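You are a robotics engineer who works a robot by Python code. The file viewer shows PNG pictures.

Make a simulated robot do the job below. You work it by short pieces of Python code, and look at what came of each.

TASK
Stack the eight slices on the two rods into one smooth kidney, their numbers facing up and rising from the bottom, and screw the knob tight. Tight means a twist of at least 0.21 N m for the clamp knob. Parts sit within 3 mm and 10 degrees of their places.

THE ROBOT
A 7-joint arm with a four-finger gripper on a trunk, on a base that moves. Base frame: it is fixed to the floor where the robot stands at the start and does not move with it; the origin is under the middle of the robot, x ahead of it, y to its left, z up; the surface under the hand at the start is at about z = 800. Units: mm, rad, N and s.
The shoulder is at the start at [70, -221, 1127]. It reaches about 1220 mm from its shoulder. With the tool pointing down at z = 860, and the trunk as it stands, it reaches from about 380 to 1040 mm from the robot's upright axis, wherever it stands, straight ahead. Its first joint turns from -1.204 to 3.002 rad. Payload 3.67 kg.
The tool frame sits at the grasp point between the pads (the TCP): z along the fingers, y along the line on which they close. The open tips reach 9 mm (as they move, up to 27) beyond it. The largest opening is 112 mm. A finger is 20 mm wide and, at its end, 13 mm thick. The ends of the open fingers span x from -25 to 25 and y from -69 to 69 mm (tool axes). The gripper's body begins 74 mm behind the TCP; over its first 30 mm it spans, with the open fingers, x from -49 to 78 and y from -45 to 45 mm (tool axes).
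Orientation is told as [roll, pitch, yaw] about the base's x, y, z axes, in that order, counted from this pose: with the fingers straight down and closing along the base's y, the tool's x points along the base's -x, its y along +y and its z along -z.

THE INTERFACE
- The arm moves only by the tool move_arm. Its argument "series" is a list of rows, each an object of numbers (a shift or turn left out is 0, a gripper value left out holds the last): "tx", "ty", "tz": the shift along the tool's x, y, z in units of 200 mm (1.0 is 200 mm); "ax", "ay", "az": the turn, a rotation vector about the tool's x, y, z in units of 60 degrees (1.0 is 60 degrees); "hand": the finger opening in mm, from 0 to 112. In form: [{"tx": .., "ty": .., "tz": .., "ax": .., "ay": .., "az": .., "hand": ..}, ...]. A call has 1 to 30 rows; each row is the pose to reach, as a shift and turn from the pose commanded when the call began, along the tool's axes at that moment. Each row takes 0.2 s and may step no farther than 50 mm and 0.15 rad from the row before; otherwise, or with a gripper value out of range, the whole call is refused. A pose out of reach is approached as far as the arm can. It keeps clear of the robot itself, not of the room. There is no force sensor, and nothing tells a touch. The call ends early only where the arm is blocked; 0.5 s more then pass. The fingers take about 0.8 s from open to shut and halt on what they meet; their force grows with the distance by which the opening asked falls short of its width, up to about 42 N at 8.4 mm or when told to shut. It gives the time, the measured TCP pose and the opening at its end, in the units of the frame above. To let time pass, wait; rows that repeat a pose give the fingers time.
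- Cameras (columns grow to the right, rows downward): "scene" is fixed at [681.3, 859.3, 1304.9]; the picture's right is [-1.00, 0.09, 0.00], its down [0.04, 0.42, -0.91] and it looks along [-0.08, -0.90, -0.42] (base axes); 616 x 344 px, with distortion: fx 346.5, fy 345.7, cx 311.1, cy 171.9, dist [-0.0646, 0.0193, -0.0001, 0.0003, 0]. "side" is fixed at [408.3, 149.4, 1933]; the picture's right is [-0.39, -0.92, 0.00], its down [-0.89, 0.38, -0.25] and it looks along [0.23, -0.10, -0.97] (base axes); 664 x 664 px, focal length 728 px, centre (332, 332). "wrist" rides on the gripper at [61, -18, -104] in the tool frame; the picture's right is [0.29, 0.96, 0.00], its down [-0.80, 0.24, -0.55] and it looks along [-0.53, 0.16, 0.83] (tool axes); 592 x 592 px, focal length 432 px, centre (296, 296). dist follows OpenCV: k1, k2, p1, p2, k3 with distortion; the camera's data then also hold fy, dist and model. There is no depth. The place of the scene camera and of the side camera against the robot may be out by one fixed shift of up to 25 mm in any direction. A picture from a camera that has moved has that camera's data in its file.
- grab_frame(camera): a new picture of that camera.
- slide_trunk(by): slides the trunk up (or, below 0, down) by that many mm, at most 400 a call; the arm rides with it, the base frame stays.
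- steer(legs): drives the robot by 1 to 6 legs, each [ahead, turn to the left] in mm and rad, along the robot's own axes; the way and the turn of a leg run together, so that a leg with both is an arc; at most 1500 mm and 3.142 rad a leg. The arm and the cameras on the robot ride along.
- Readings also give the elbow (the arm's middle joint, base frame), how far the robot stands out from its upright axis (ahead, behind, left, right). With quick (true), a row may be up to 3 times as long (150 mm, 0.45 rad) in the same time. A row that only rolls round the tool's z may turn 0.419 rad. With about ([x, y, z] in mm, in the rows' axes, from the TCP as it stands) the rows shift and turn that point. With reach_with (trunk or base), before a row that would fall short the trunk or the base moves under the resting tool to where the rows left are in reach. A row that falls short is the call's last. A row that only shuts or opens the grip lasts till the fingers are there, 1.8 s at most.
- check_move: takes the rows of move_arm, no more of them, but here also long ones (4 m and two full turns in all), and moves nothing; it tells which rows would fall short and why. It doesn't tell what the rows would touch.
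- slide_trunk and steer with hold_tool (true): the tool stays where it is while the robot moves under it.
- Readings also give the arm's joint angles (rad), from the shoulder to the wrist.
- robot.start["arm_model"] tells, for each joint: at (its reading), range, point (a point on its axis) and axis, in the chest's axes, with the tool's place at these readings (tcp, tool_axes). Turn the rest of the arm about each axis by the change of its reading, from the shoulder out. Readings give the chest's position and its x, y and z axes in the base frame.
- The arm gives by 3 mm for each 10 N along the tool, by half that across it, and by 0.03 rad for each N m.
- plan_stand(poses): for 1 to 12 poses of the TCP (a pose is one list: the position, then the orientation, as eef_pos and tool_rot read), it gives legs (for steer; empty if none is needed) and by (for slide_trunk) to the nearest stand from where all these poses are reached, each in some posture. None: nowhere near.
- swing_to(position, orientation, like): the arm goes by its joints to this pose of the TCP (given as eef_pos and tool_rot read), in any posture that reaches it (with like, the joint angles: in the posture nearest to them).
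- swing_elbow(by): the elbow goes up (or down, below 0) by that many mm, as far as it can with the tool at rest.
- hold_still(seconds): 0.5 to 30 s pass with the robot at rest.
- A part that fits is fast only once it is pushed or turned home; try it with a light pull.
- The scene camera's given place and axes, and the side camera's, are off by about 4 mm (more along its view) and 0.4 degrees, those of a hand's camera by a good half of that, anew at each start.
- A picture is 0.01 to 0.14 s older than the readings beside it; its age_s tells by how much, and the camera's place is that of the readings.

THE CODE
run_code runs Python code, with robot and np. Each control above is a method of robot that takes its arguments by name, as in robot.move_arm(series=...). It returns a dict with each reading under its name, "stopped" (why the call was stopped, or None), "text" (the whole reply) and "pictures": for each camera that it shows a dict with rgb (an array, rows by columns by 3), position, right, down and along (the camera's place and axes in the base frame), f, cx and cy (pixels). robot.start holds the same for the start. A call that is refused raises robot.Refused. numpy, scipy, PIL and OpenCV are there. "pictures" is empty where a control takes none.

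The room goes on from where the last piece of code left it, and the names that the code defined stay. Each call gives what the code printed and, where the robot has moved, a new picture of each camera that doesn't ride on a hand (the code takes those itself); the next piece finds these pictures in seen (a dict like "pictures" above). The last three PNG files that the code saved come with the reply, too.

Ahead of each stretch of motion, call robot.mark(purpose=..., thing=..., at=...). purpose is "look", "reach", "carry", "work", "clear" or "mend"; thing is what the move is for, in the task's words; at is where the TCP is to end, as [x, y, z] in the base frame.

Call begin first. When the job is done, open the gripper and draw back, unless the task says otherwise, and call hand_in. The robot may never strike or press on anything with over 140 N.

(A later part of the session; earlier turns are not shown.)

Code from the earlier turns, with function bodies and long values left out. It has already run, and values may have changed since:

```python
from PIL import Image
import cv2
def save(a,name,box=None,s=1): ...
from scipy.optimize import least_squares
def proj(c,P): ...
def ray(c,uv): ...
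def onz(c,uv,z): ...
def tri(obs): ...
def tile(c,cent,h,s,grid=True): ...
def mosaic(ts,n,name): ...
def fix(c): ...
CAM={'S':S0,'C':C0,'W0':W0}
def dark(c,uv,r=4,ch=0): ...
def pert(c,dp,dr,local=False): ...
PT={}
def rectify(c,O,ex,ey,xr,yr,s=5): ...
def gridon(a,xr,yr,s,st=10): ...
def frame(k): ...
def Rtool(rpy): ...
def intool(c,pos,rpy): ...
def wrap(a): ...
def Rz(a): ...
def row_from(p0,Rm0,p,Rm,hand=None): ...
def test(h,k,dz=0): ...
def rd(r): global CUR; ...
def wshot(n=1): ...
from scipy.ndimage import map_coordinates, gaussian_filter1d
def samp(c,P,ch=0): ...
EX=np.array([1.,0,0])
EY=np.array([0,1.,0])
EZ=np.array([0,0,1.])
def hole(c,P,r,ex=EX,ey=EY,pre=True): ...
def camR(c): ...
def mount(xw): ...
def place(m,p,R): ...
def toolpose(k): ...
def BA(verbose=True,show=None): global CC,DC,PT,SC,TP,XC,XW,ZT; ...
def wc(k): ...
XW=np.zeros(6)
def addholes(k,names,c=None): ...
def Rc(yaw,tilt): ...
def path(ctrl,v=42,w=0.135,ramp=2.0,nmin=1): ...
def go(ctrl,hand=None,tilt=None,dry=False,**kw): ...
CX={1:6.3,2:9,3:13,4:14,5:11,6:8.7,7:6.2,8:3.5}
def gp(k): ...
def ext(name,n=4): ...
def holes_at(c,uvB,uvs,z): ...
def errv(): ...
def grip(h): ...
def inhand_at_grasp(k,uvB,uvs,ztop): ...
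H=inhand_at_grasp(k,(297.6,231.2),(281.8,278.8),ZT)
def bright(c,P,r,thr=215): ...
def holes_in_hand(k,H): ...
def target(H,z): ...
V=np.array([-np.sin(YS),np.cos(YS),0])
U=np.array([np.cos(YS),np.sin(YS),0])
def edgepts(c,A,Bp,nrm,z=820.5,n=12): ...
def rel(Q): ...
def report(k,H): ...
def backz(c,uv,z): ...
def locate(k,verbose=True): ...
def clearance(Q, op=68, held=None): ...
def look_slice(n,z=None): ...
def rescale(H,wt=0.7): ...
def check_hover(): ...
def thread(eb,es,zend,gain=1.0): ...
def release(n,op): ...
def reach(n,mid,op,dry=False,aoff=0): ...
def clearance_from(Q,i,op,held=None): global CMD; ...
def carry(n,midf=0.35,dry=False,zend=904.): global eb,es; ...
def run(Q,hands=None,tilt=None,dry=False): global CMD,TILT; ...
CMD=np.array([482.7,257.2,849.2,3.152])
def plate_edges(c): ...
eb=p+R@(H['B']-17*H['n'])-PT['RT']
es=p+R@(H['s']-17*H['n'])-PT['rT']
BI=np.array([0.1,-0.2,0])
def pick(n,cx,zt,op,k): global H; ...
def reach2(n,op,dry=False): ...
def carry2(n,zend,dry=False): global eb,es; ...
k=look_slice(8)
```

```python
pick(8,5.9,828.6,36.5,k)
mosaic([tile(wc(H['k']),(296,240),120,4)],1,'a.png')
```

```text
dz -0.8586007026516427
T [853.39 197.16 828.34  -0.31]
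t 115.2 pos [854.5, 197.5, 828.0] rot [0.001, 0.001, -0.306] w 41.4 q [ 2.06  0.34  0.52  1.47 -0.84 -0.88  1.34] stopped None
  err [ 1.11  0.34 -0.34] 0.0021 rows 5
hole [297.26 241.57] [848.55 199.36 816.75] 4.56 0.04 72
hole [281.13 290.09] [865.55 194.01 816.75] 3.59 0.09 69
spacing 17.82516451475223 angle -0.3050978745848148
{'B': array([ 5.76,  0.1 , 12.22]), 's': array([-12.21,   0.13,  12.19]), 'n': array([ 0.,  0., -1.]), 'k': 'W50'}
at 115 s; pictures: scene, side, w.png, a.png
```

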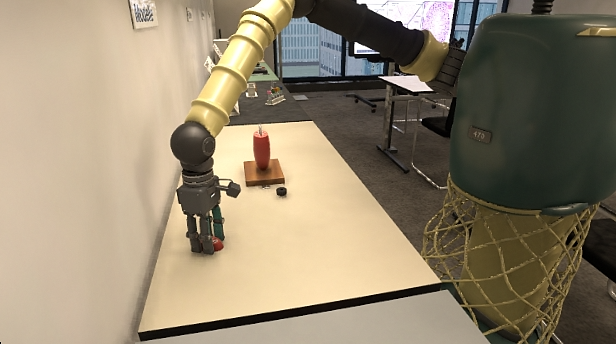

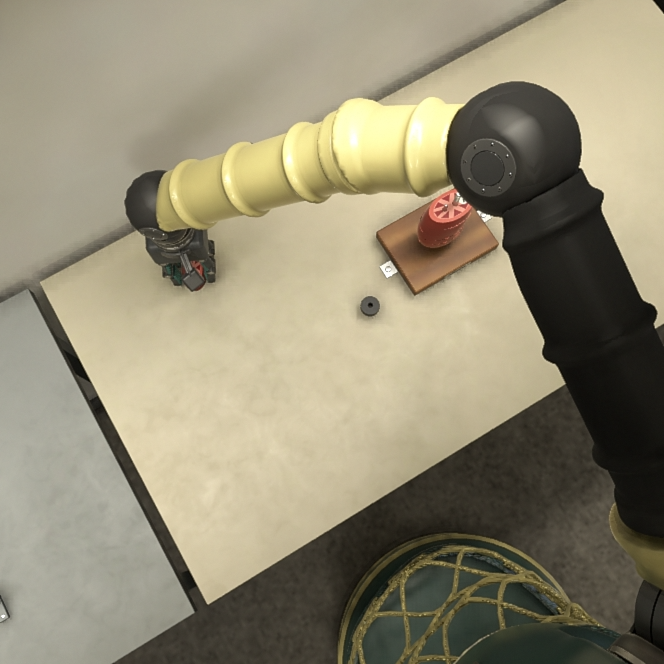

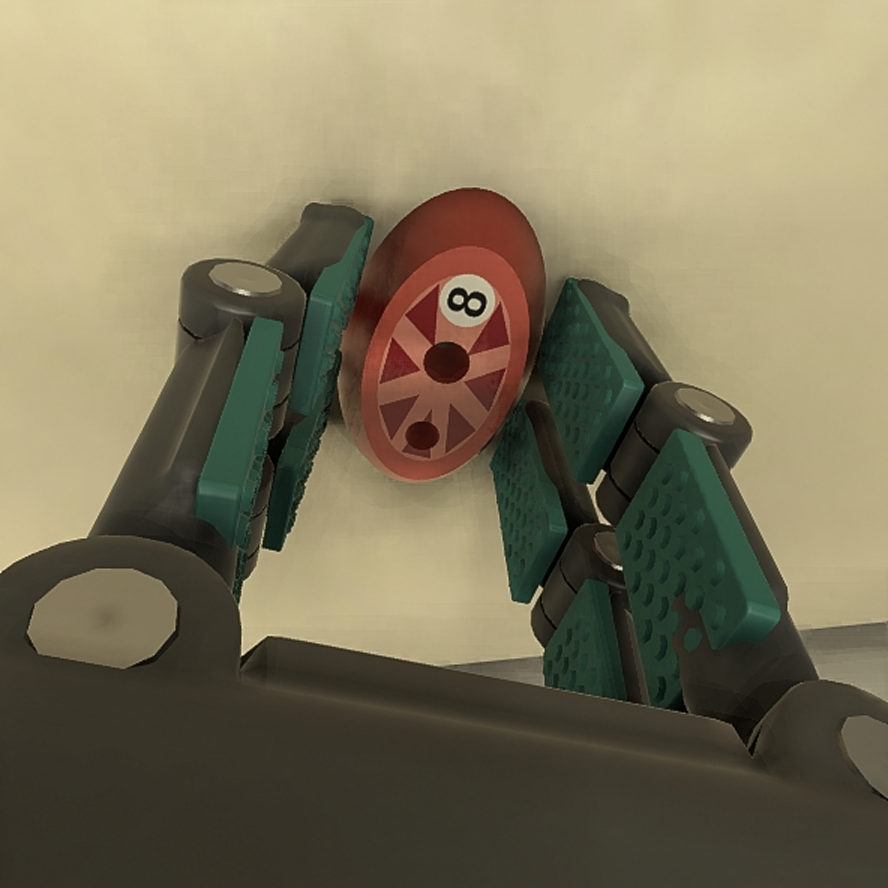

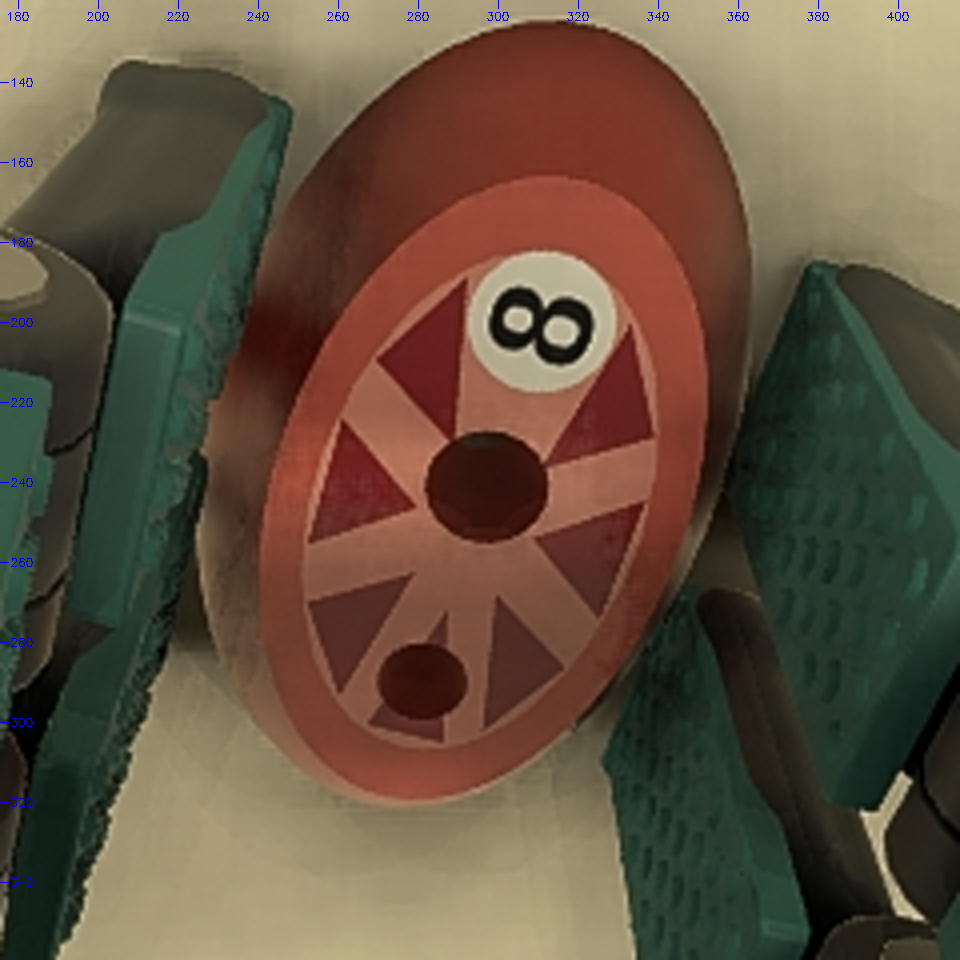

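```python
OFF=np.array([0.4,0.8,0,0.001]);carry2(8,969.)
```

```text
18 1.1 27.3
18 every row is in reach
t 119.3 pos [743.6, -185.4, 1006.2] rot [0.0, 0.001, 1.704] w 41.4 q [ 2.7   1.26  0.47  2.02 -1.31 -1.46 -0.69] stopped None
  err [ 0.73  0.47 -0.52] 0.0027 rows 18
  in hand B [297.2  241.54] [ 5.76  0.08 12.22] 4.57 0.05 72
  in hand s [280.98 290.02] [-12.2    0.08  12.19] 3.59 0.05 72
  slip [ 0.   -0.02 -0.  ] [ 0.01 -0.05 -0.  ]
W51 shift [-0.58 -0.31  1.38 -0.04  0.03  0.8 ] {'u0': (53, 0.01), 'v0': (43, 0.0), 'v1': (50, -0.0)} sd 0.1
  big [-0.25 -0.65  5.92] small [-0.28 -0.66 23.91] true-cmd [0.15 0.16 0.86] tilt [  -0.87   -1.3  1000.  ]
at 119 s; pictures: scene, side, w.png
```

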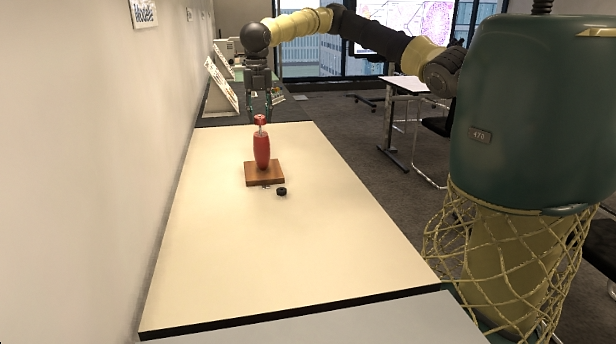

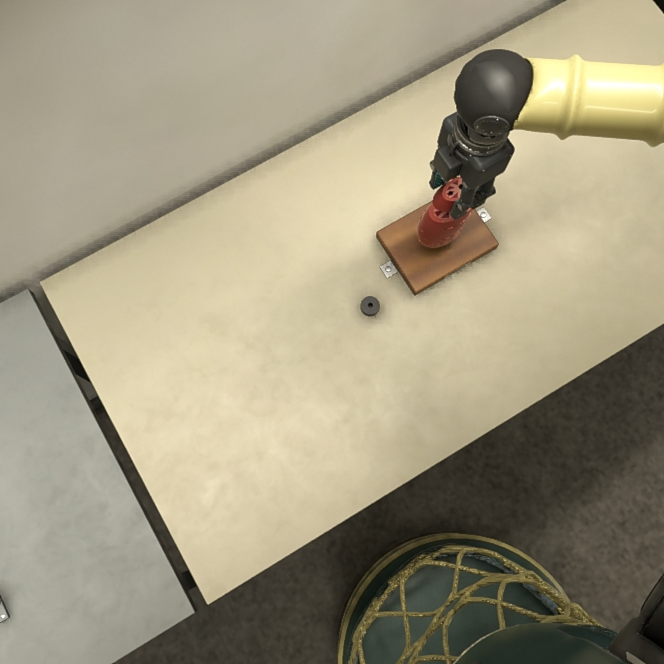

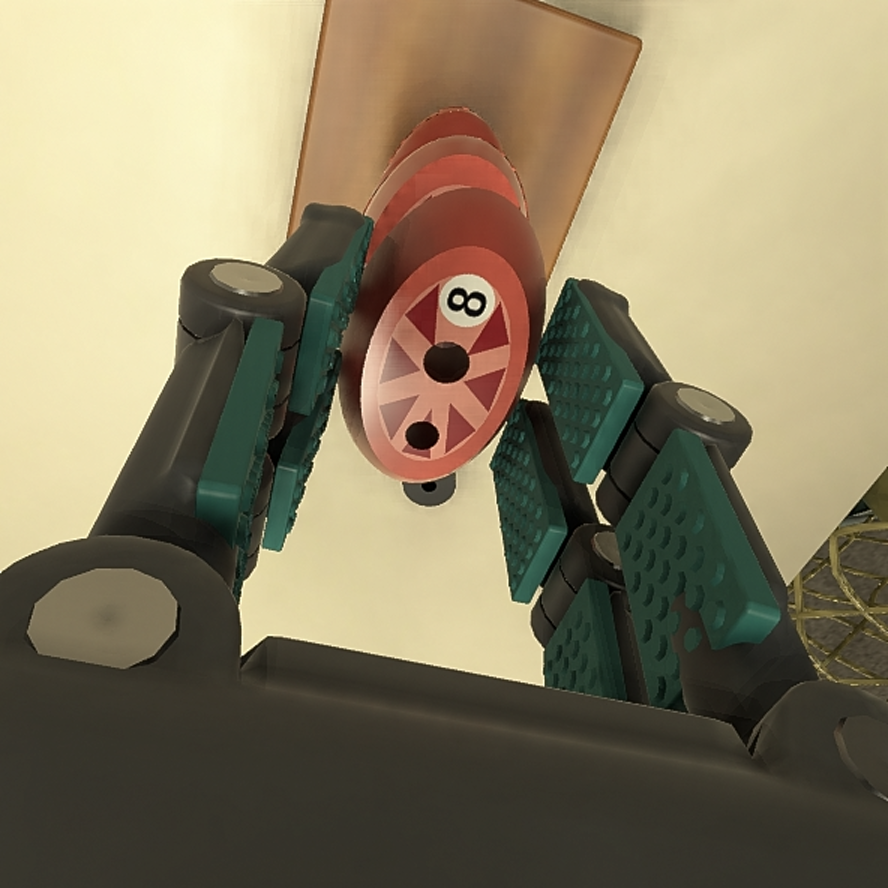

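```python
ok=thread(eb-BI,es-BI,940.0+H['B'][2]+17,gain=0.3)
```

```text
t 120.6 pos [742.1, -185.1, 994.1] rot [0.0, -0.001, 1.704] w 41.4 q [ 2.69  1.26  0.46  2.02 -1.32 -1.44 -0.69] stopped None
  err [-0.88  0.63 -0.7 ] 0.0037 rows 4
  in hand B [297.19 241.56] [ 5.76  0.08 12.22] 4.57 0.04 72
  in hand s [280.95 290.04] [-12.21   0.07  12.19] 3.59 0.05 72
W52 shift [ 1.34 -0.42  1.39 -0.01 -0.04  0.44] {'u0': (46, 0.01), 'v0': (43, 0.02), 'v1': (46, -0.02)} sd 0.09
  big [ 0.17 -0.41 -6.17]
t 121.8 pos [744.1, -185.0, 969.2] rot [0.0, 0.001, 1.704] w 41.4 q [ 2.64  1.27  0.46  2.03 -1.36 -1.4  -0.68] stopped None
  err [ 1.24  0.44 -0.02] 0.0037 rows 5
W53 shift [-0.63  0.54  0.95  0.03  0.03  0.12] {'u0': (46, 0.01), 'v0': (39, 0.02), 'v1': (42, -0.01)} sd 0.07
  top of slice at [ 744.13 -190.19  957.94]
at 122 s; pictures: scene, side, a.png, w.png
```

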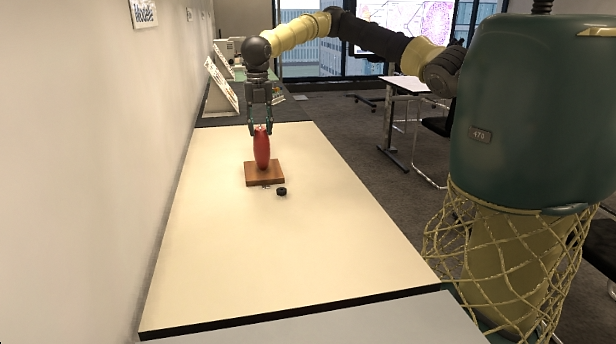

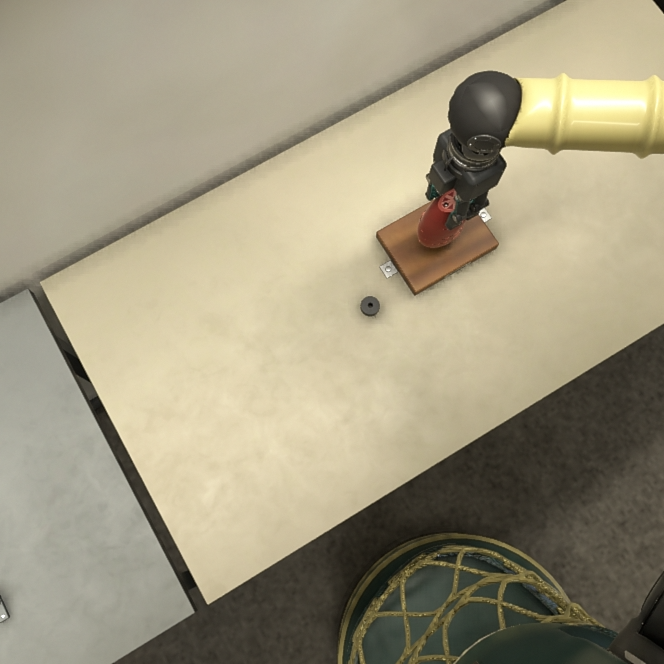

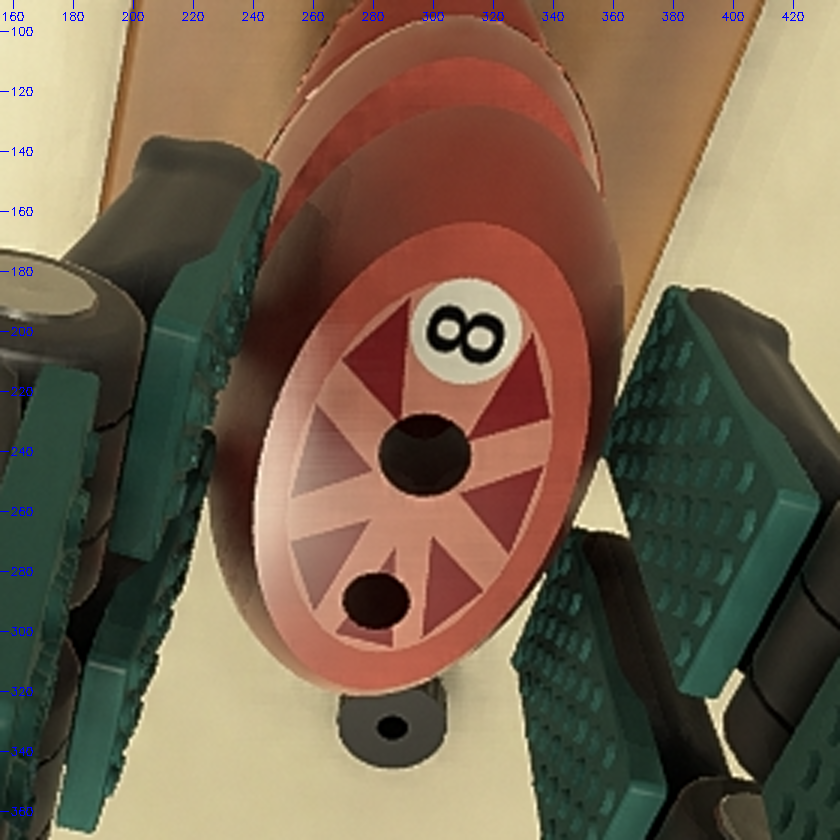

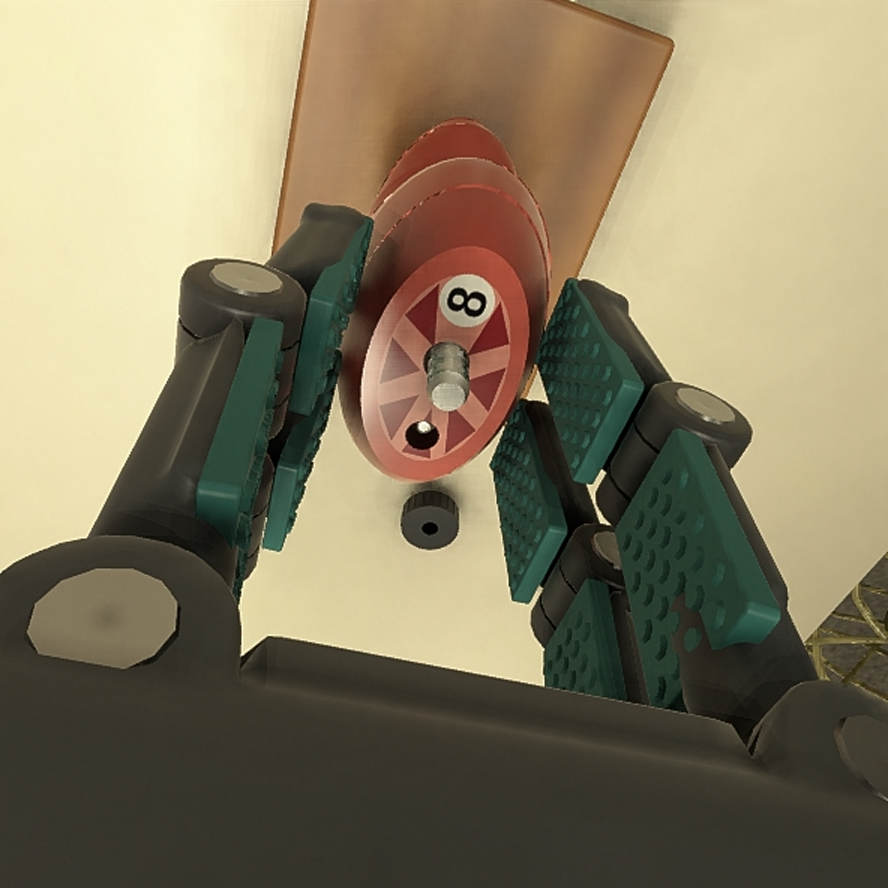

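```python
KT8=release(8,54)
ts=[]
for kk in('W30','W36','W42'):
    p,R=locate(kk);c=place(mount(XW),p,R);c['rgb']=CAM[kk]['rgb']
    dv=c['position']-PT['RT'];dv[2]=0;dv/=np.linalg.norm(dv);sx=np.cross(EZ,dv)
    ts.append(gridon(rectify(c,PT['RT']+dv*4,sx,EZ,(-8,8),(-28,6),30),(-8,8),(-28,6),30,2))
mosaic(ts,3,'a.png')
ts=[]
for kk in('W42','W48',KT8):
    c=wc(kk);a=tile(c,proj(c,PT['K']-[0,0,8])[0],36,7).astype(float);ts.append(np.clip(255*(a/255)**0.6*1.4,0,255).astype(np.uint8))
mosaic(ts,3,'c.png')
```

```text
t 122.4 pos [744.2, -185.1, 969.2] rot [0.001, 0.001, 1.704] w 54.8 q [ 2.64  1.27  0.46  2.03 -1.36 -1.4  -0.68] stopped None
  err [ 1.34  0.34 -0.02] 0.0037 rows 1
W54 shift [-0.7   0.69  0.93  0.07  0.04  0.34] {'u0': (46, 0.0), 'v0': (30, -0.0), 'v1': (74, -0.0)} sd 0.08
W30 shift [-0.74 -0.32 -0.52 -5.77  0.19  1.21] {'u0': (14, -0.39), 'u1': (54, 0.1), 'v0': (22, 0.29), 'v1': (74, -0.08)} sd 0.22
W36 shift [-0.42 -0.12  0.03 -3.43  1.26 -1.54] {'u0': (18, -0.21), 'u1': (43, 0.13), 'v0': (24, 0.2), 'v1': (54, -0.1)} sd 0.41
W42 shift [ 0.81 -0.7  -0.44 -1.65  0.5  -3.46] {'u0': (19, -0.14), 'u1': (29, 0.12), 'v0': (26, 0.15), 'v1': (42, -0.09)} sd 0.24
at 122 s; pictures: scene, side, b.png, a.png, c.png
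```

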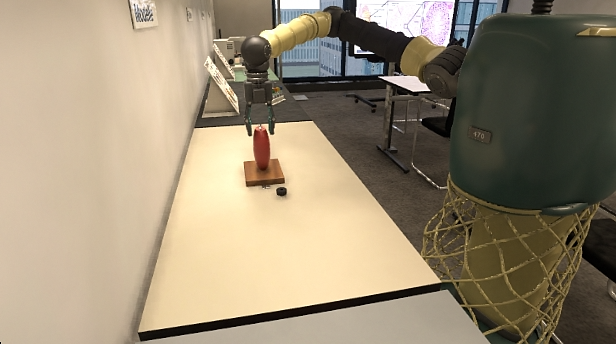

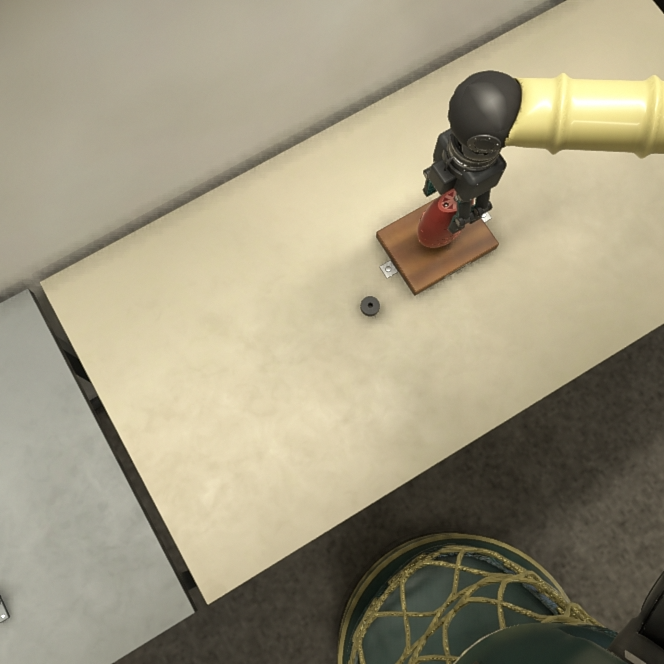

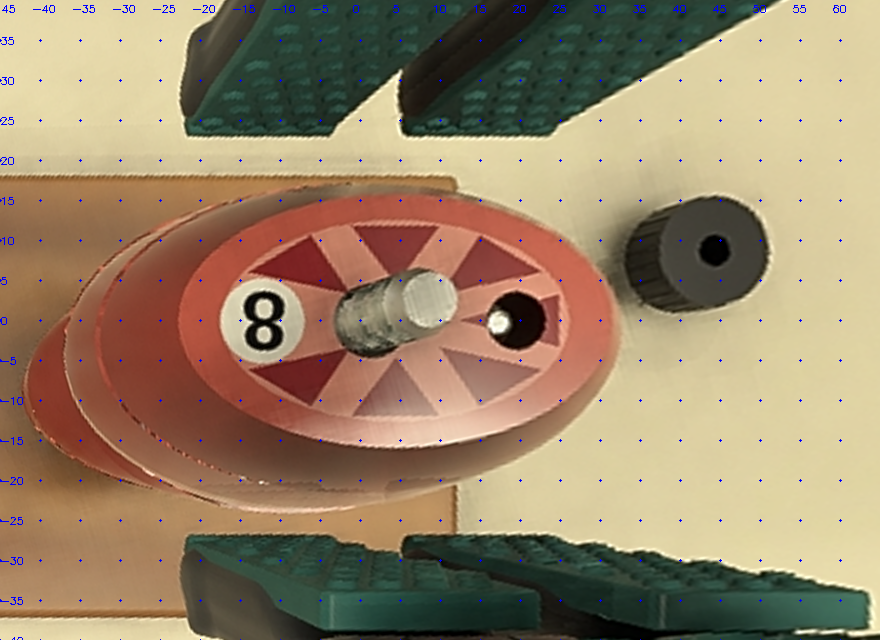

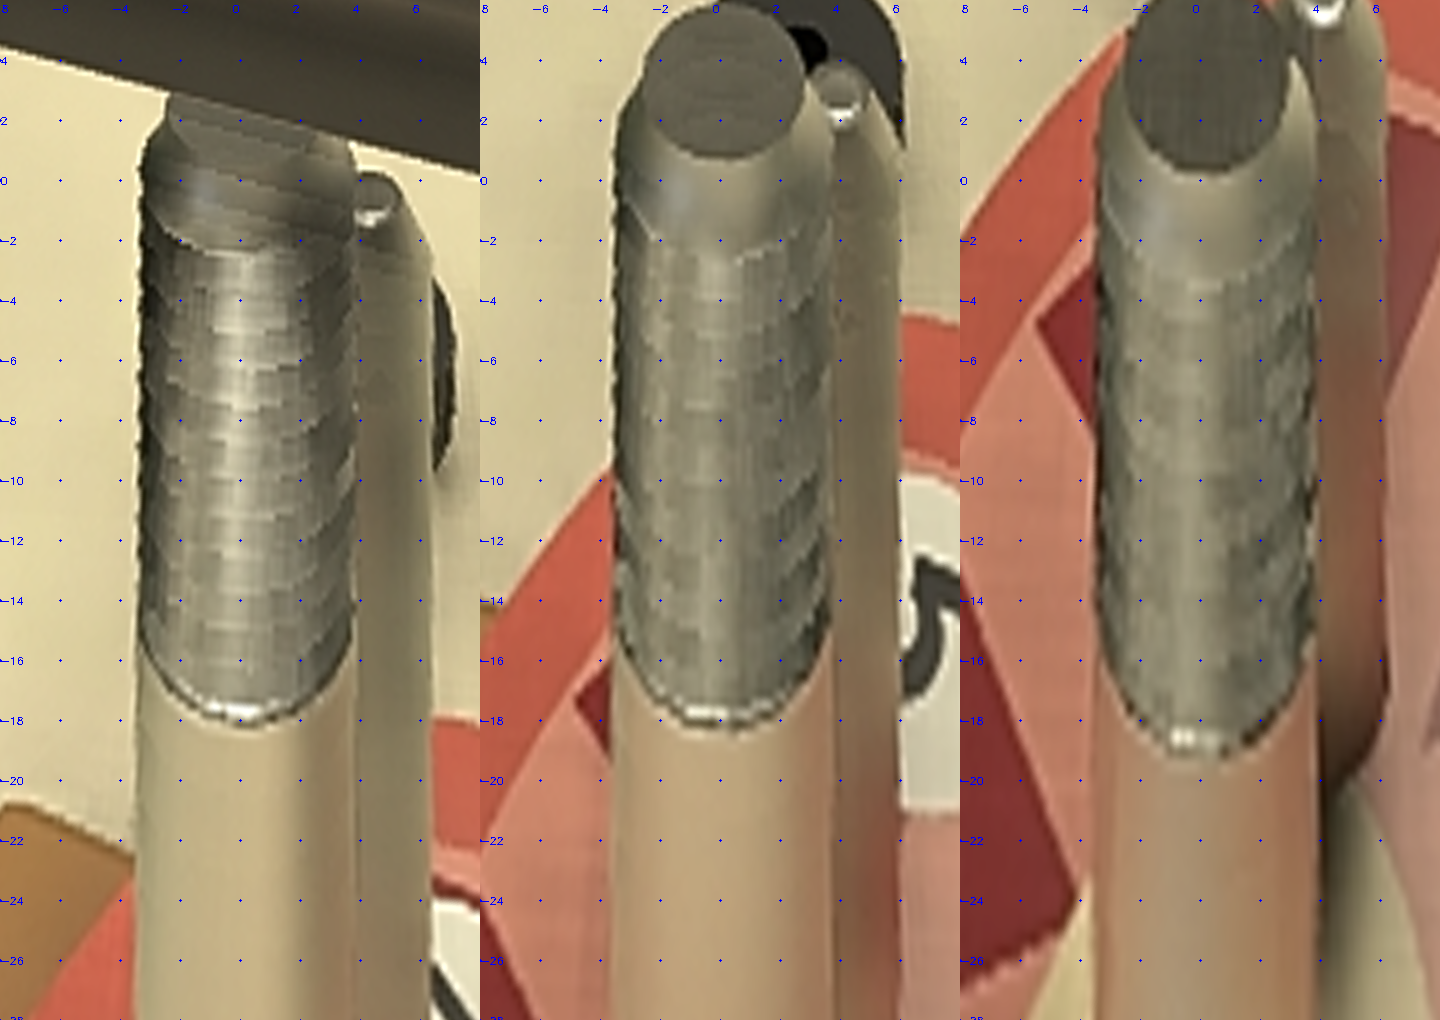

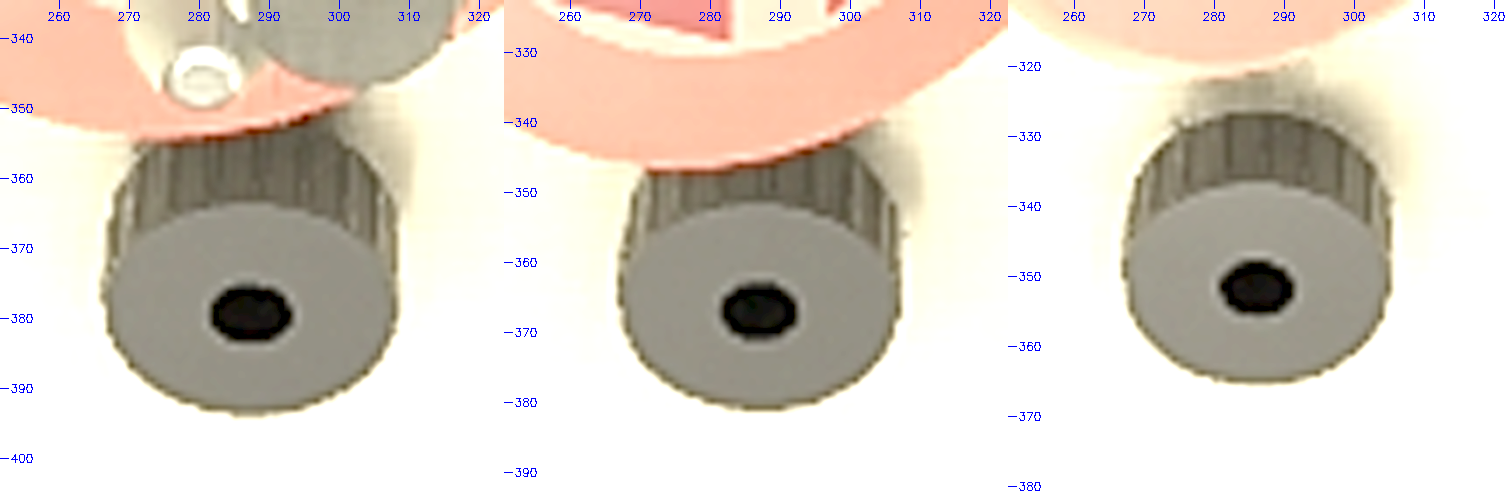

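```python
KID=np.array([PT['R0']*[1,1,0]+(10+44*np.cos(t))*U+27*np.sin(t)*V+[0,0,z] for t in np.linspace(0,2*np.pi,36) for z in np.arange(840,942,8)]+[PT['R0']*[1,1,0]+(3+27*np.cos(t))*U+16*np.sin(t)*V+[0,0,958] for t in np.linspace(0,2*np.pi,24)]+[PT['RT']])
def clear_kid(Q,op,held=None):
    t=np.linspace(0,len(Q)-1,len(Q)*8);Q=np.array([np.interp(t,np.arange(len(Q)),Q[:,j]) for j in range(4)]).T
    boxes=[((-25,op/2,-80),(25,op/2+25,27)),((-25,-op/2-25,-80),(25,-op/2,27)),((-49,-45,-140),(28,45,-74)),((28,-40,-140),(80,5,-98))]
    if held: boxes.append(((-15,-15,0),(15,15,held)))
    out=[]
    for q in Q:
        L=(KID-q[:3])@Rtool([0,0,q[3]])
        out.append(min(np.linalg.norm(np.maximum(0,np.maximum(np.array(lo)-L,L-np.array(hi))),axis=1).min() for lo,hi in boxes))
    return np.array(out).reshape(-1,8).min(1)
K=PT['K'];c0=CMD.copy();g=np.array([K[0]-0.5,K[1]-0.8,872,c0[3]])
ctrl=[c0+[0,0,45,0],c0+[-5,40,65,0],g+[10,-15,140,0],g+[0,0,55,0],g]
Q=path(ctrl);print(Q,clear_kid(Q,54))
go(ctrl,dry=True)
if clear_kid(Q,54)[1:].min()>14:
    robot.mark(purpose='reach',thing='clamp knob',at=[float(K[0]),float(K[1]),832.])
    go(ctrl)
    k=wshot(4);w=wc(k);save(w['rgb'],'w.png',s=1.5)
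    a=gridon(rectify(w,K,U,V,(-30,30),(-25,25),16),(-30,30),(-25,25),16,5).astype(float)
    Image.fromarray(np.clip(255*(a/255)**0.6*1.3,0,255).astype(np.uint8)).save('a.png')
```

```text
[[ 742.82 -185.11  978.73    1.7 ]
 [ 741.64 -177.96 1006.12    1.7 ]
 [ 734.04 -147.44 1024.83    1.7 ]
 [ 720.62 -112.01 1023.34    1.7 ]
 [ 705.76  -79.96 1009.7     1.7 ]
 [ 693.71  -56.47  982.74    1.7 ]
 [ 686.79  -44.04  947.56    1.7 ]
 [ 683.55  -38.62  910.04    1.7 ]
 [ 682.71  -37.29  881.52    1.7 ]
 [ 682.66  -37.21  872.      1.7 ]] [10.6  21.41 34.97 44.13 56.72 58.9  66.94 66.46 50.04 42.92]
10 every row is in reach
t 124.9 pos [683.7, -36.8, 872.1] rot [0.001, 0.001, 1.704] w 54.8 q [ 2.34  0.95  0.54  2.14 -1.38 -1.05 -0.35] stopped None
  err [1.04 0.41 0.1 ] 0.0037 rows 10
at 125 s; pictures: scene, side, w.png, a.png
```

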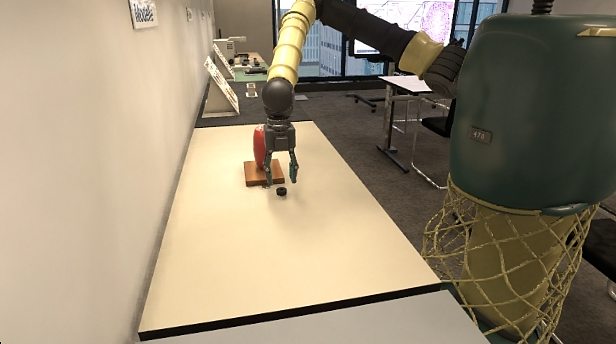

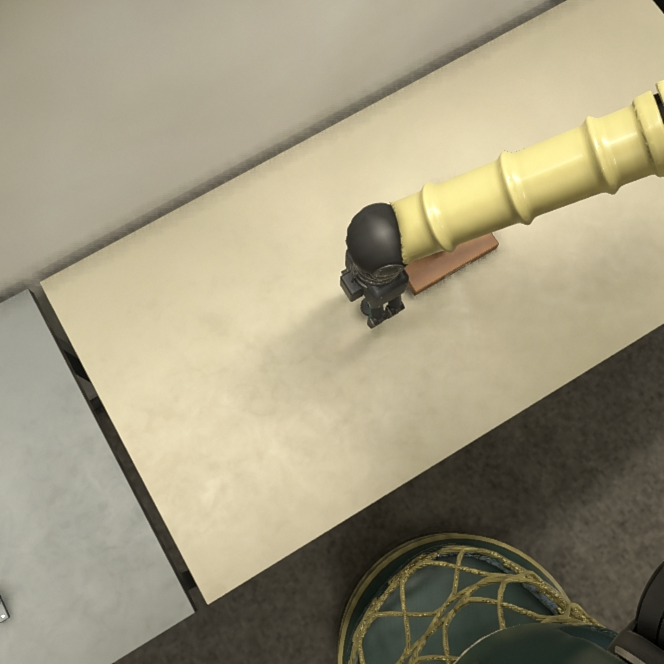

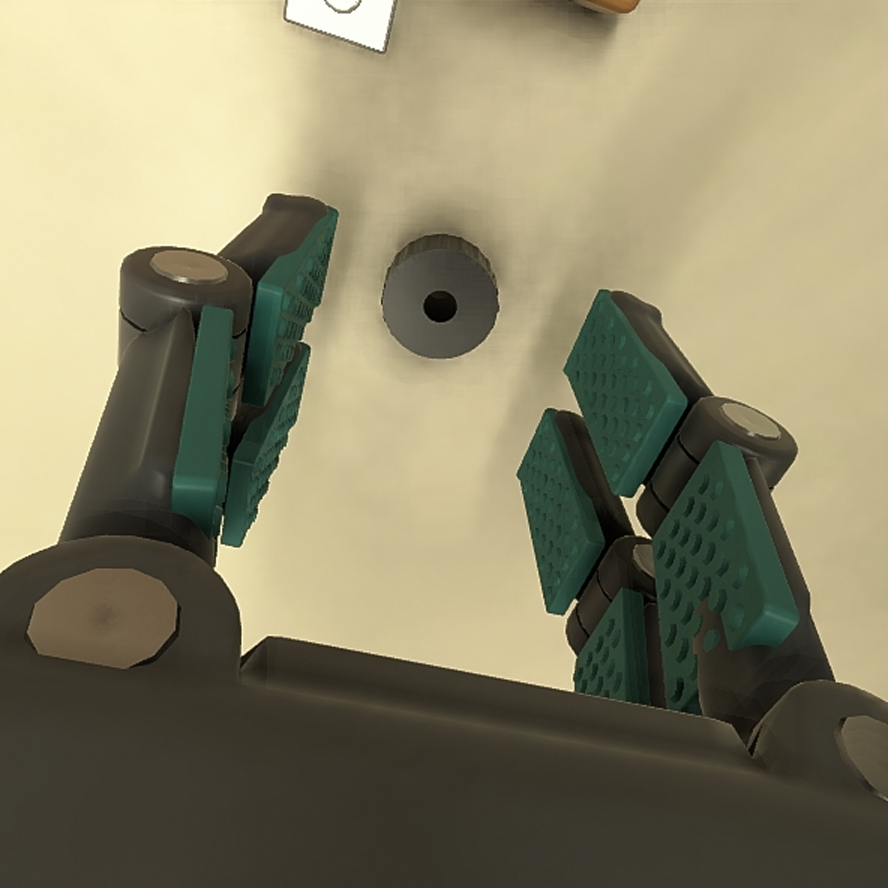

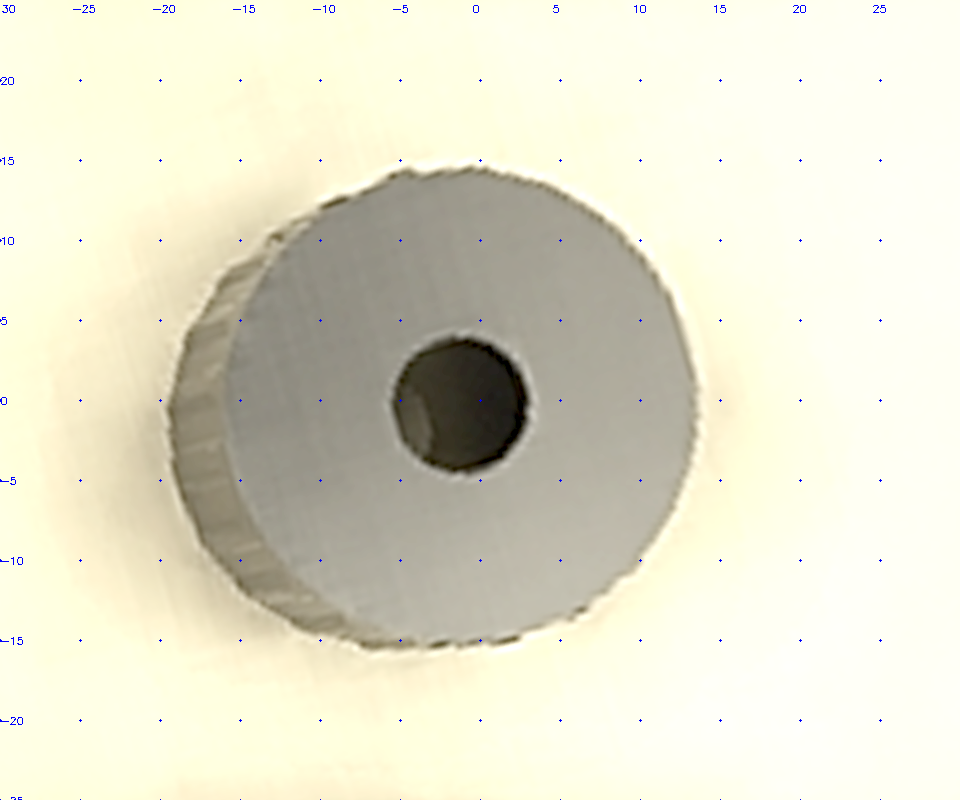

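```python
def knob_top(c,P,ex=EX,ey=EY,r=4.2):
    P=np.array(P,float);th=np.linspace(0,2*np.pi,72,endpoint=False);D=np.cos(th)[:,None]*ex+np.sin(th)[:,None]*ey
    for it,w_ in enumerate((2.8,1.5,1.2)):
        rr=np.linspace(r-w_,r+w_,61);g=gaussian_filter1d(samp(c,P+D[:,None,:]*rr[None,:,None],None),2.5,axis=1,mode='nearest')
        dg=np.gradient(g,axis=1);j=dg.argmax(1);wt=dg.max(1);ok=wt>0.25*np.median(wt)
        X=np.c_[rr[j]*np.cos(th),rr[j]*np.sin(th)][ok]
        s=least_squares(lambda q:np.hypot(*(X-q[:2]).T)-q[2],[0,0,r],loss='cauchy',f_scale=0.15)
        P=P+s.x[0]*ex+s.x[1]*ey;r=s.x[2]
    return P,r,np.median(np.abs(s.fun))
Kn,r_,sd_=knob_top(w,K-1.2*U);print(Kn,r_,sd_)
ob=[(w,proj(w,Kn)[0])]
for kk in('W42','W48','W54'):
    c=place(mount(XW),*locate(kk,False));c['rgb']=CAM[kk]['rgb'];ob.append((c,dark(c,proj(c,K)[0],8)))
print(tri(ob))
e=errv();T=np.array([Kn[0],Kn[1],830.5,CMD[3]+e[3]])-e;print(T)
Q=path([T+[0,0,18,0],T],v=25)
run(np.vstack([Q,T]),[None]*len(Q)+[23])
k=wshot(4);w=wc(k);save(w['rgb'],'w.png',s=1.5)
def gam(a): return np.clip(255*(a.astype(float)/255)**0.6*1.3,0,255).astype(np.uint8)
def mt(k):
    m=mount(XW);m['rgb']=CAM[k]['rgb'];return m
zt=toolpose(k)[0][2]-818
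print(knob_top(mt(k),[0,0,zt]))
Image.fromarray(gam(tile(w,(292,255),80,7))).save('a.png')
```

```text
[683.61 -37.58 818.11] 4.296155260898724 0.04001025207587361
(array([683.97, -37.45, 818.25]), [array([-1. ,  0.1]), array([0.8, 0.2]), array([0.3, 0.6]), array([-0.5, -0.8])])
[682.57 -38.   830.4    1.7 ]
t 126.7 pos [683.8, -37.8, 830.9] rot [0.001, 0.001, 1.704] w 28.6 q [ 2.28  0.93  0.52  2.13 -1.44 -0.99 -0.32] stopped None
  err [1.23 0.2  0.5 ] 0.0037 rows 5
(array([ 1.11, -0.04, 12.9 ]), np.float64(4.239873072028297), np.float64(0.04782265072932823))
at 127 s; pictures: scene, side, w.png, a.png
```

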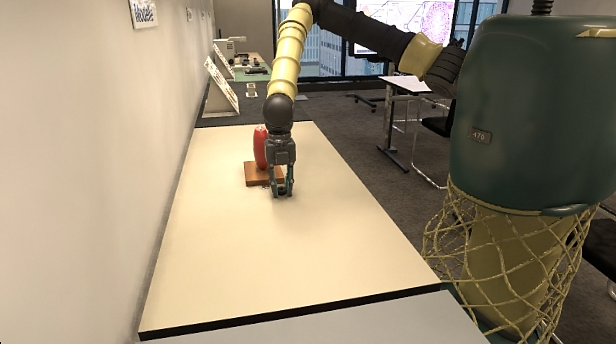

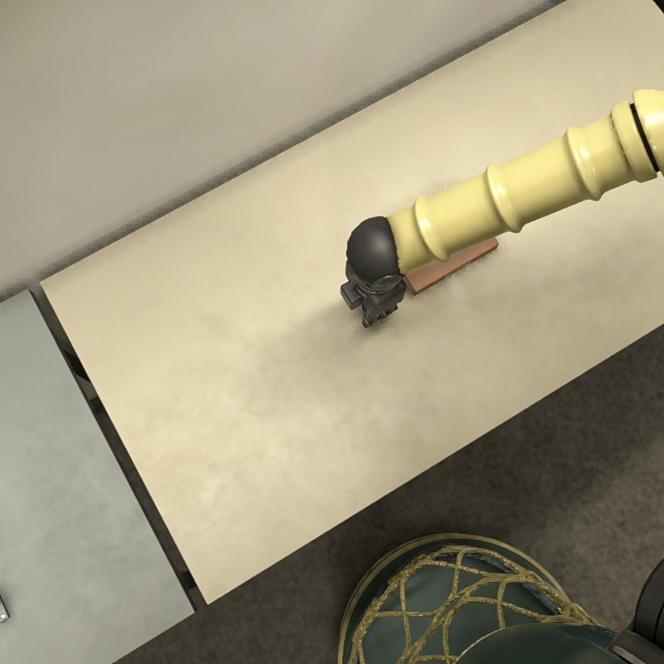

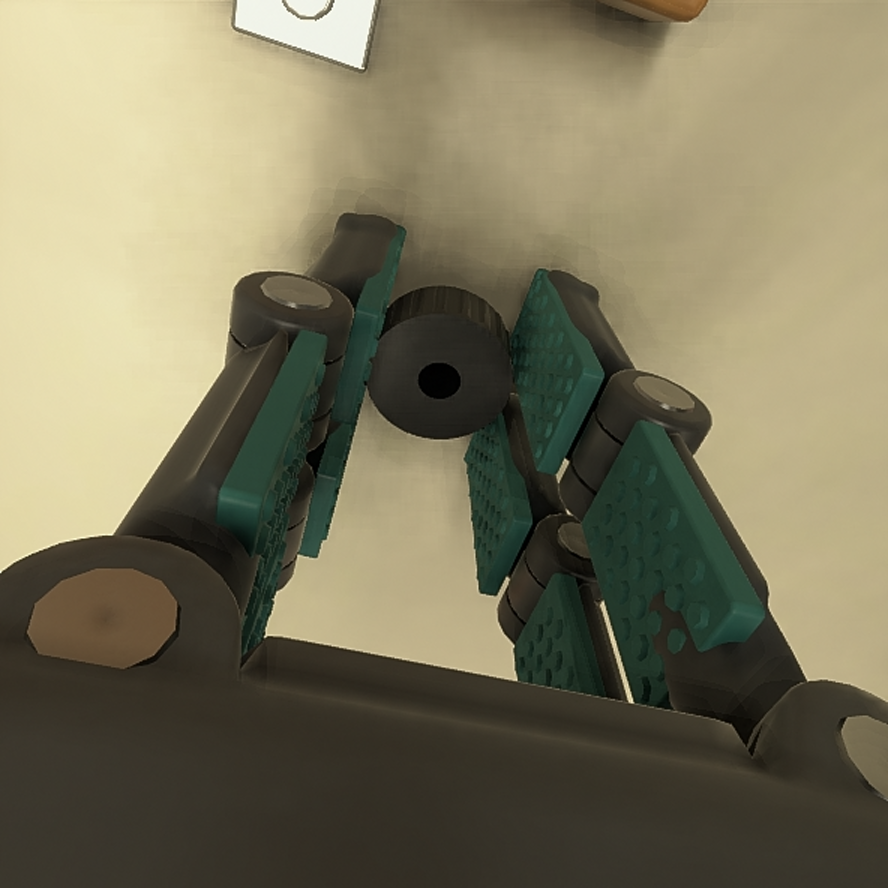

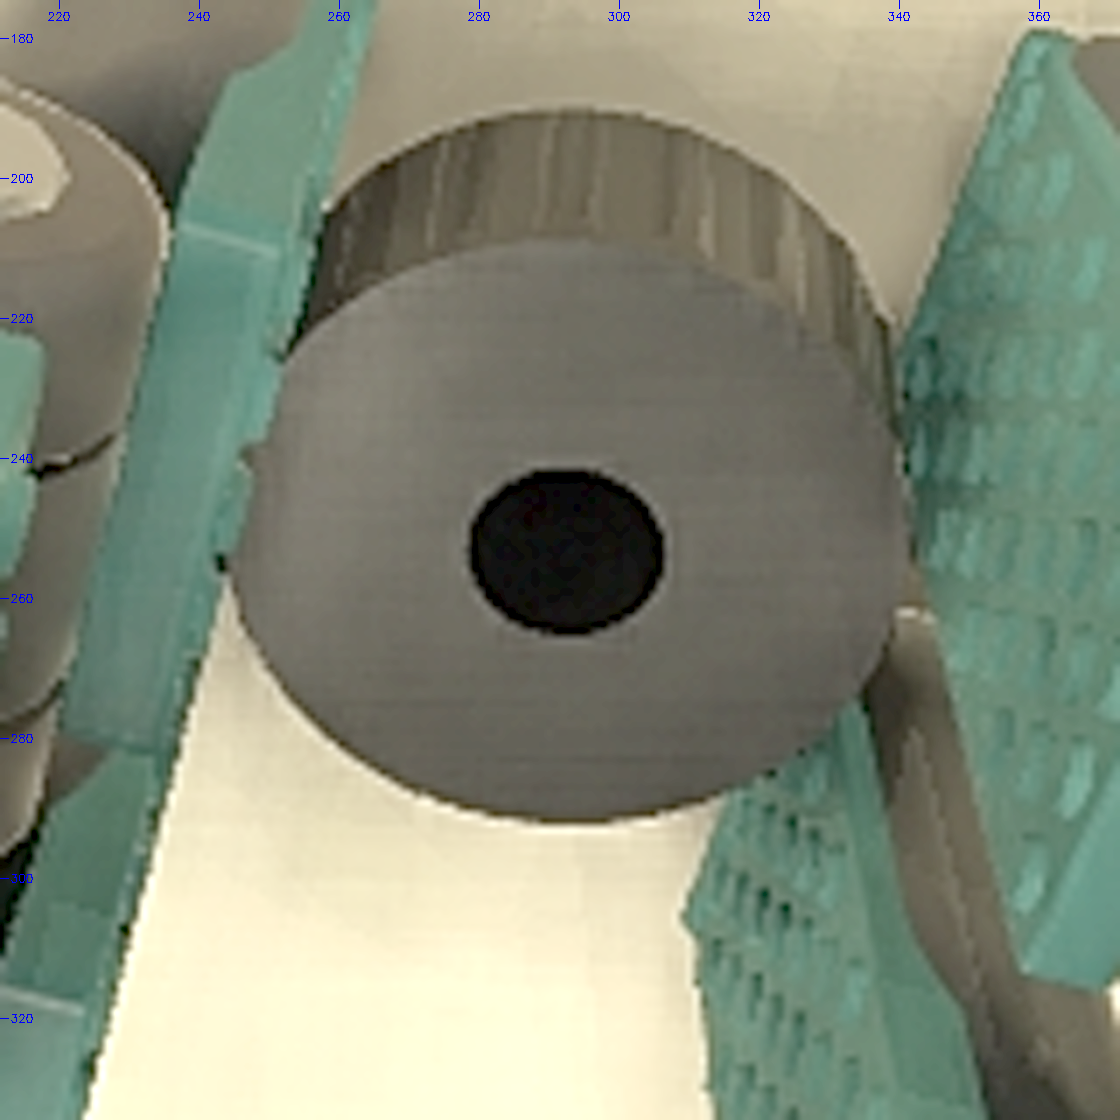

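```python
def knob_rim(c,P,ex,ey,angs,r=14.8):
    th=np.radians(angs);D=np.cos(th)[:,None]*ex+np.sin(th)[:,None]*ey;rr=np.linspace(r-1.6,r+1.6,65)
    g=samp(c,np.array(P)+D[:,None,:]*rr[None,:,None],None);out=[]
    for gi in g:
        m=(gi[:20].mean()+gi[-12:].mean())/2;j=np.where((gi[:-1]<m)&(gi[1:]>=m))[0]
        out.append(rr[j[0]]+0.05*(m-gi[j[0]])/(gi[j[0]+1]-gi[j[0]]) if len(j) else np.nan)
    return np.array(out)
w55=wc('W55');print(knob_rim(w55,Kn,U,V,np.arange(-70,90,10)))
P,r_,_=knob_top(mt(k),[0,0,12.9]);print(knob_rim(mt(k),P,-EX,EY,np.arange(-70,30,10)))
m=mount(XW);p55,R55=toolpose('W55');print(R55.T@(Kn-p55))
```

```text
[14.9  15.13 14.85 14.79 14.82 14.83 14.86 14.82 14.75 14.75 14.77 14.84 14.84 14.76 14.91 14.72]
[15.42 14.85 14.68 14.47 14.38 14.29 14.14 14.09 14.21 14.2 ]
[ 0.73  0.13 53.99]
at 127 s; pictures: none, as the robot has not moved
```

```python
a=gam(rectify(mt(k),P,-EX,EY,(-25,25),(-20,20),22));a=gridon(a,(-25,25),(-20,20),22,5)
for r in(4.25,14.8): cv2.circle(a,(25*22,20*22),int(r*22),(255,0,0),1)
Image.fromarray(a).save('a.png')
a=gam(rectify(w55,Kn,U,V,(-25,25),(-20,20),22));a=gridon(a,(-25,25),(-20,20),22,5)
for r in(4.25,14.8): cv2.circle(a,(25*22,20*22),int(r*22),(255,0,0),1)
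Image.fromarray(a).save('b.png')
c1=ext('scene');mosaic([tile(c1,(281,188),20,20),tile(CC,(281,188),20,20)],2,'c.png')
```

```text
at 127 s; pictures: a.png, b.png, c.png
```

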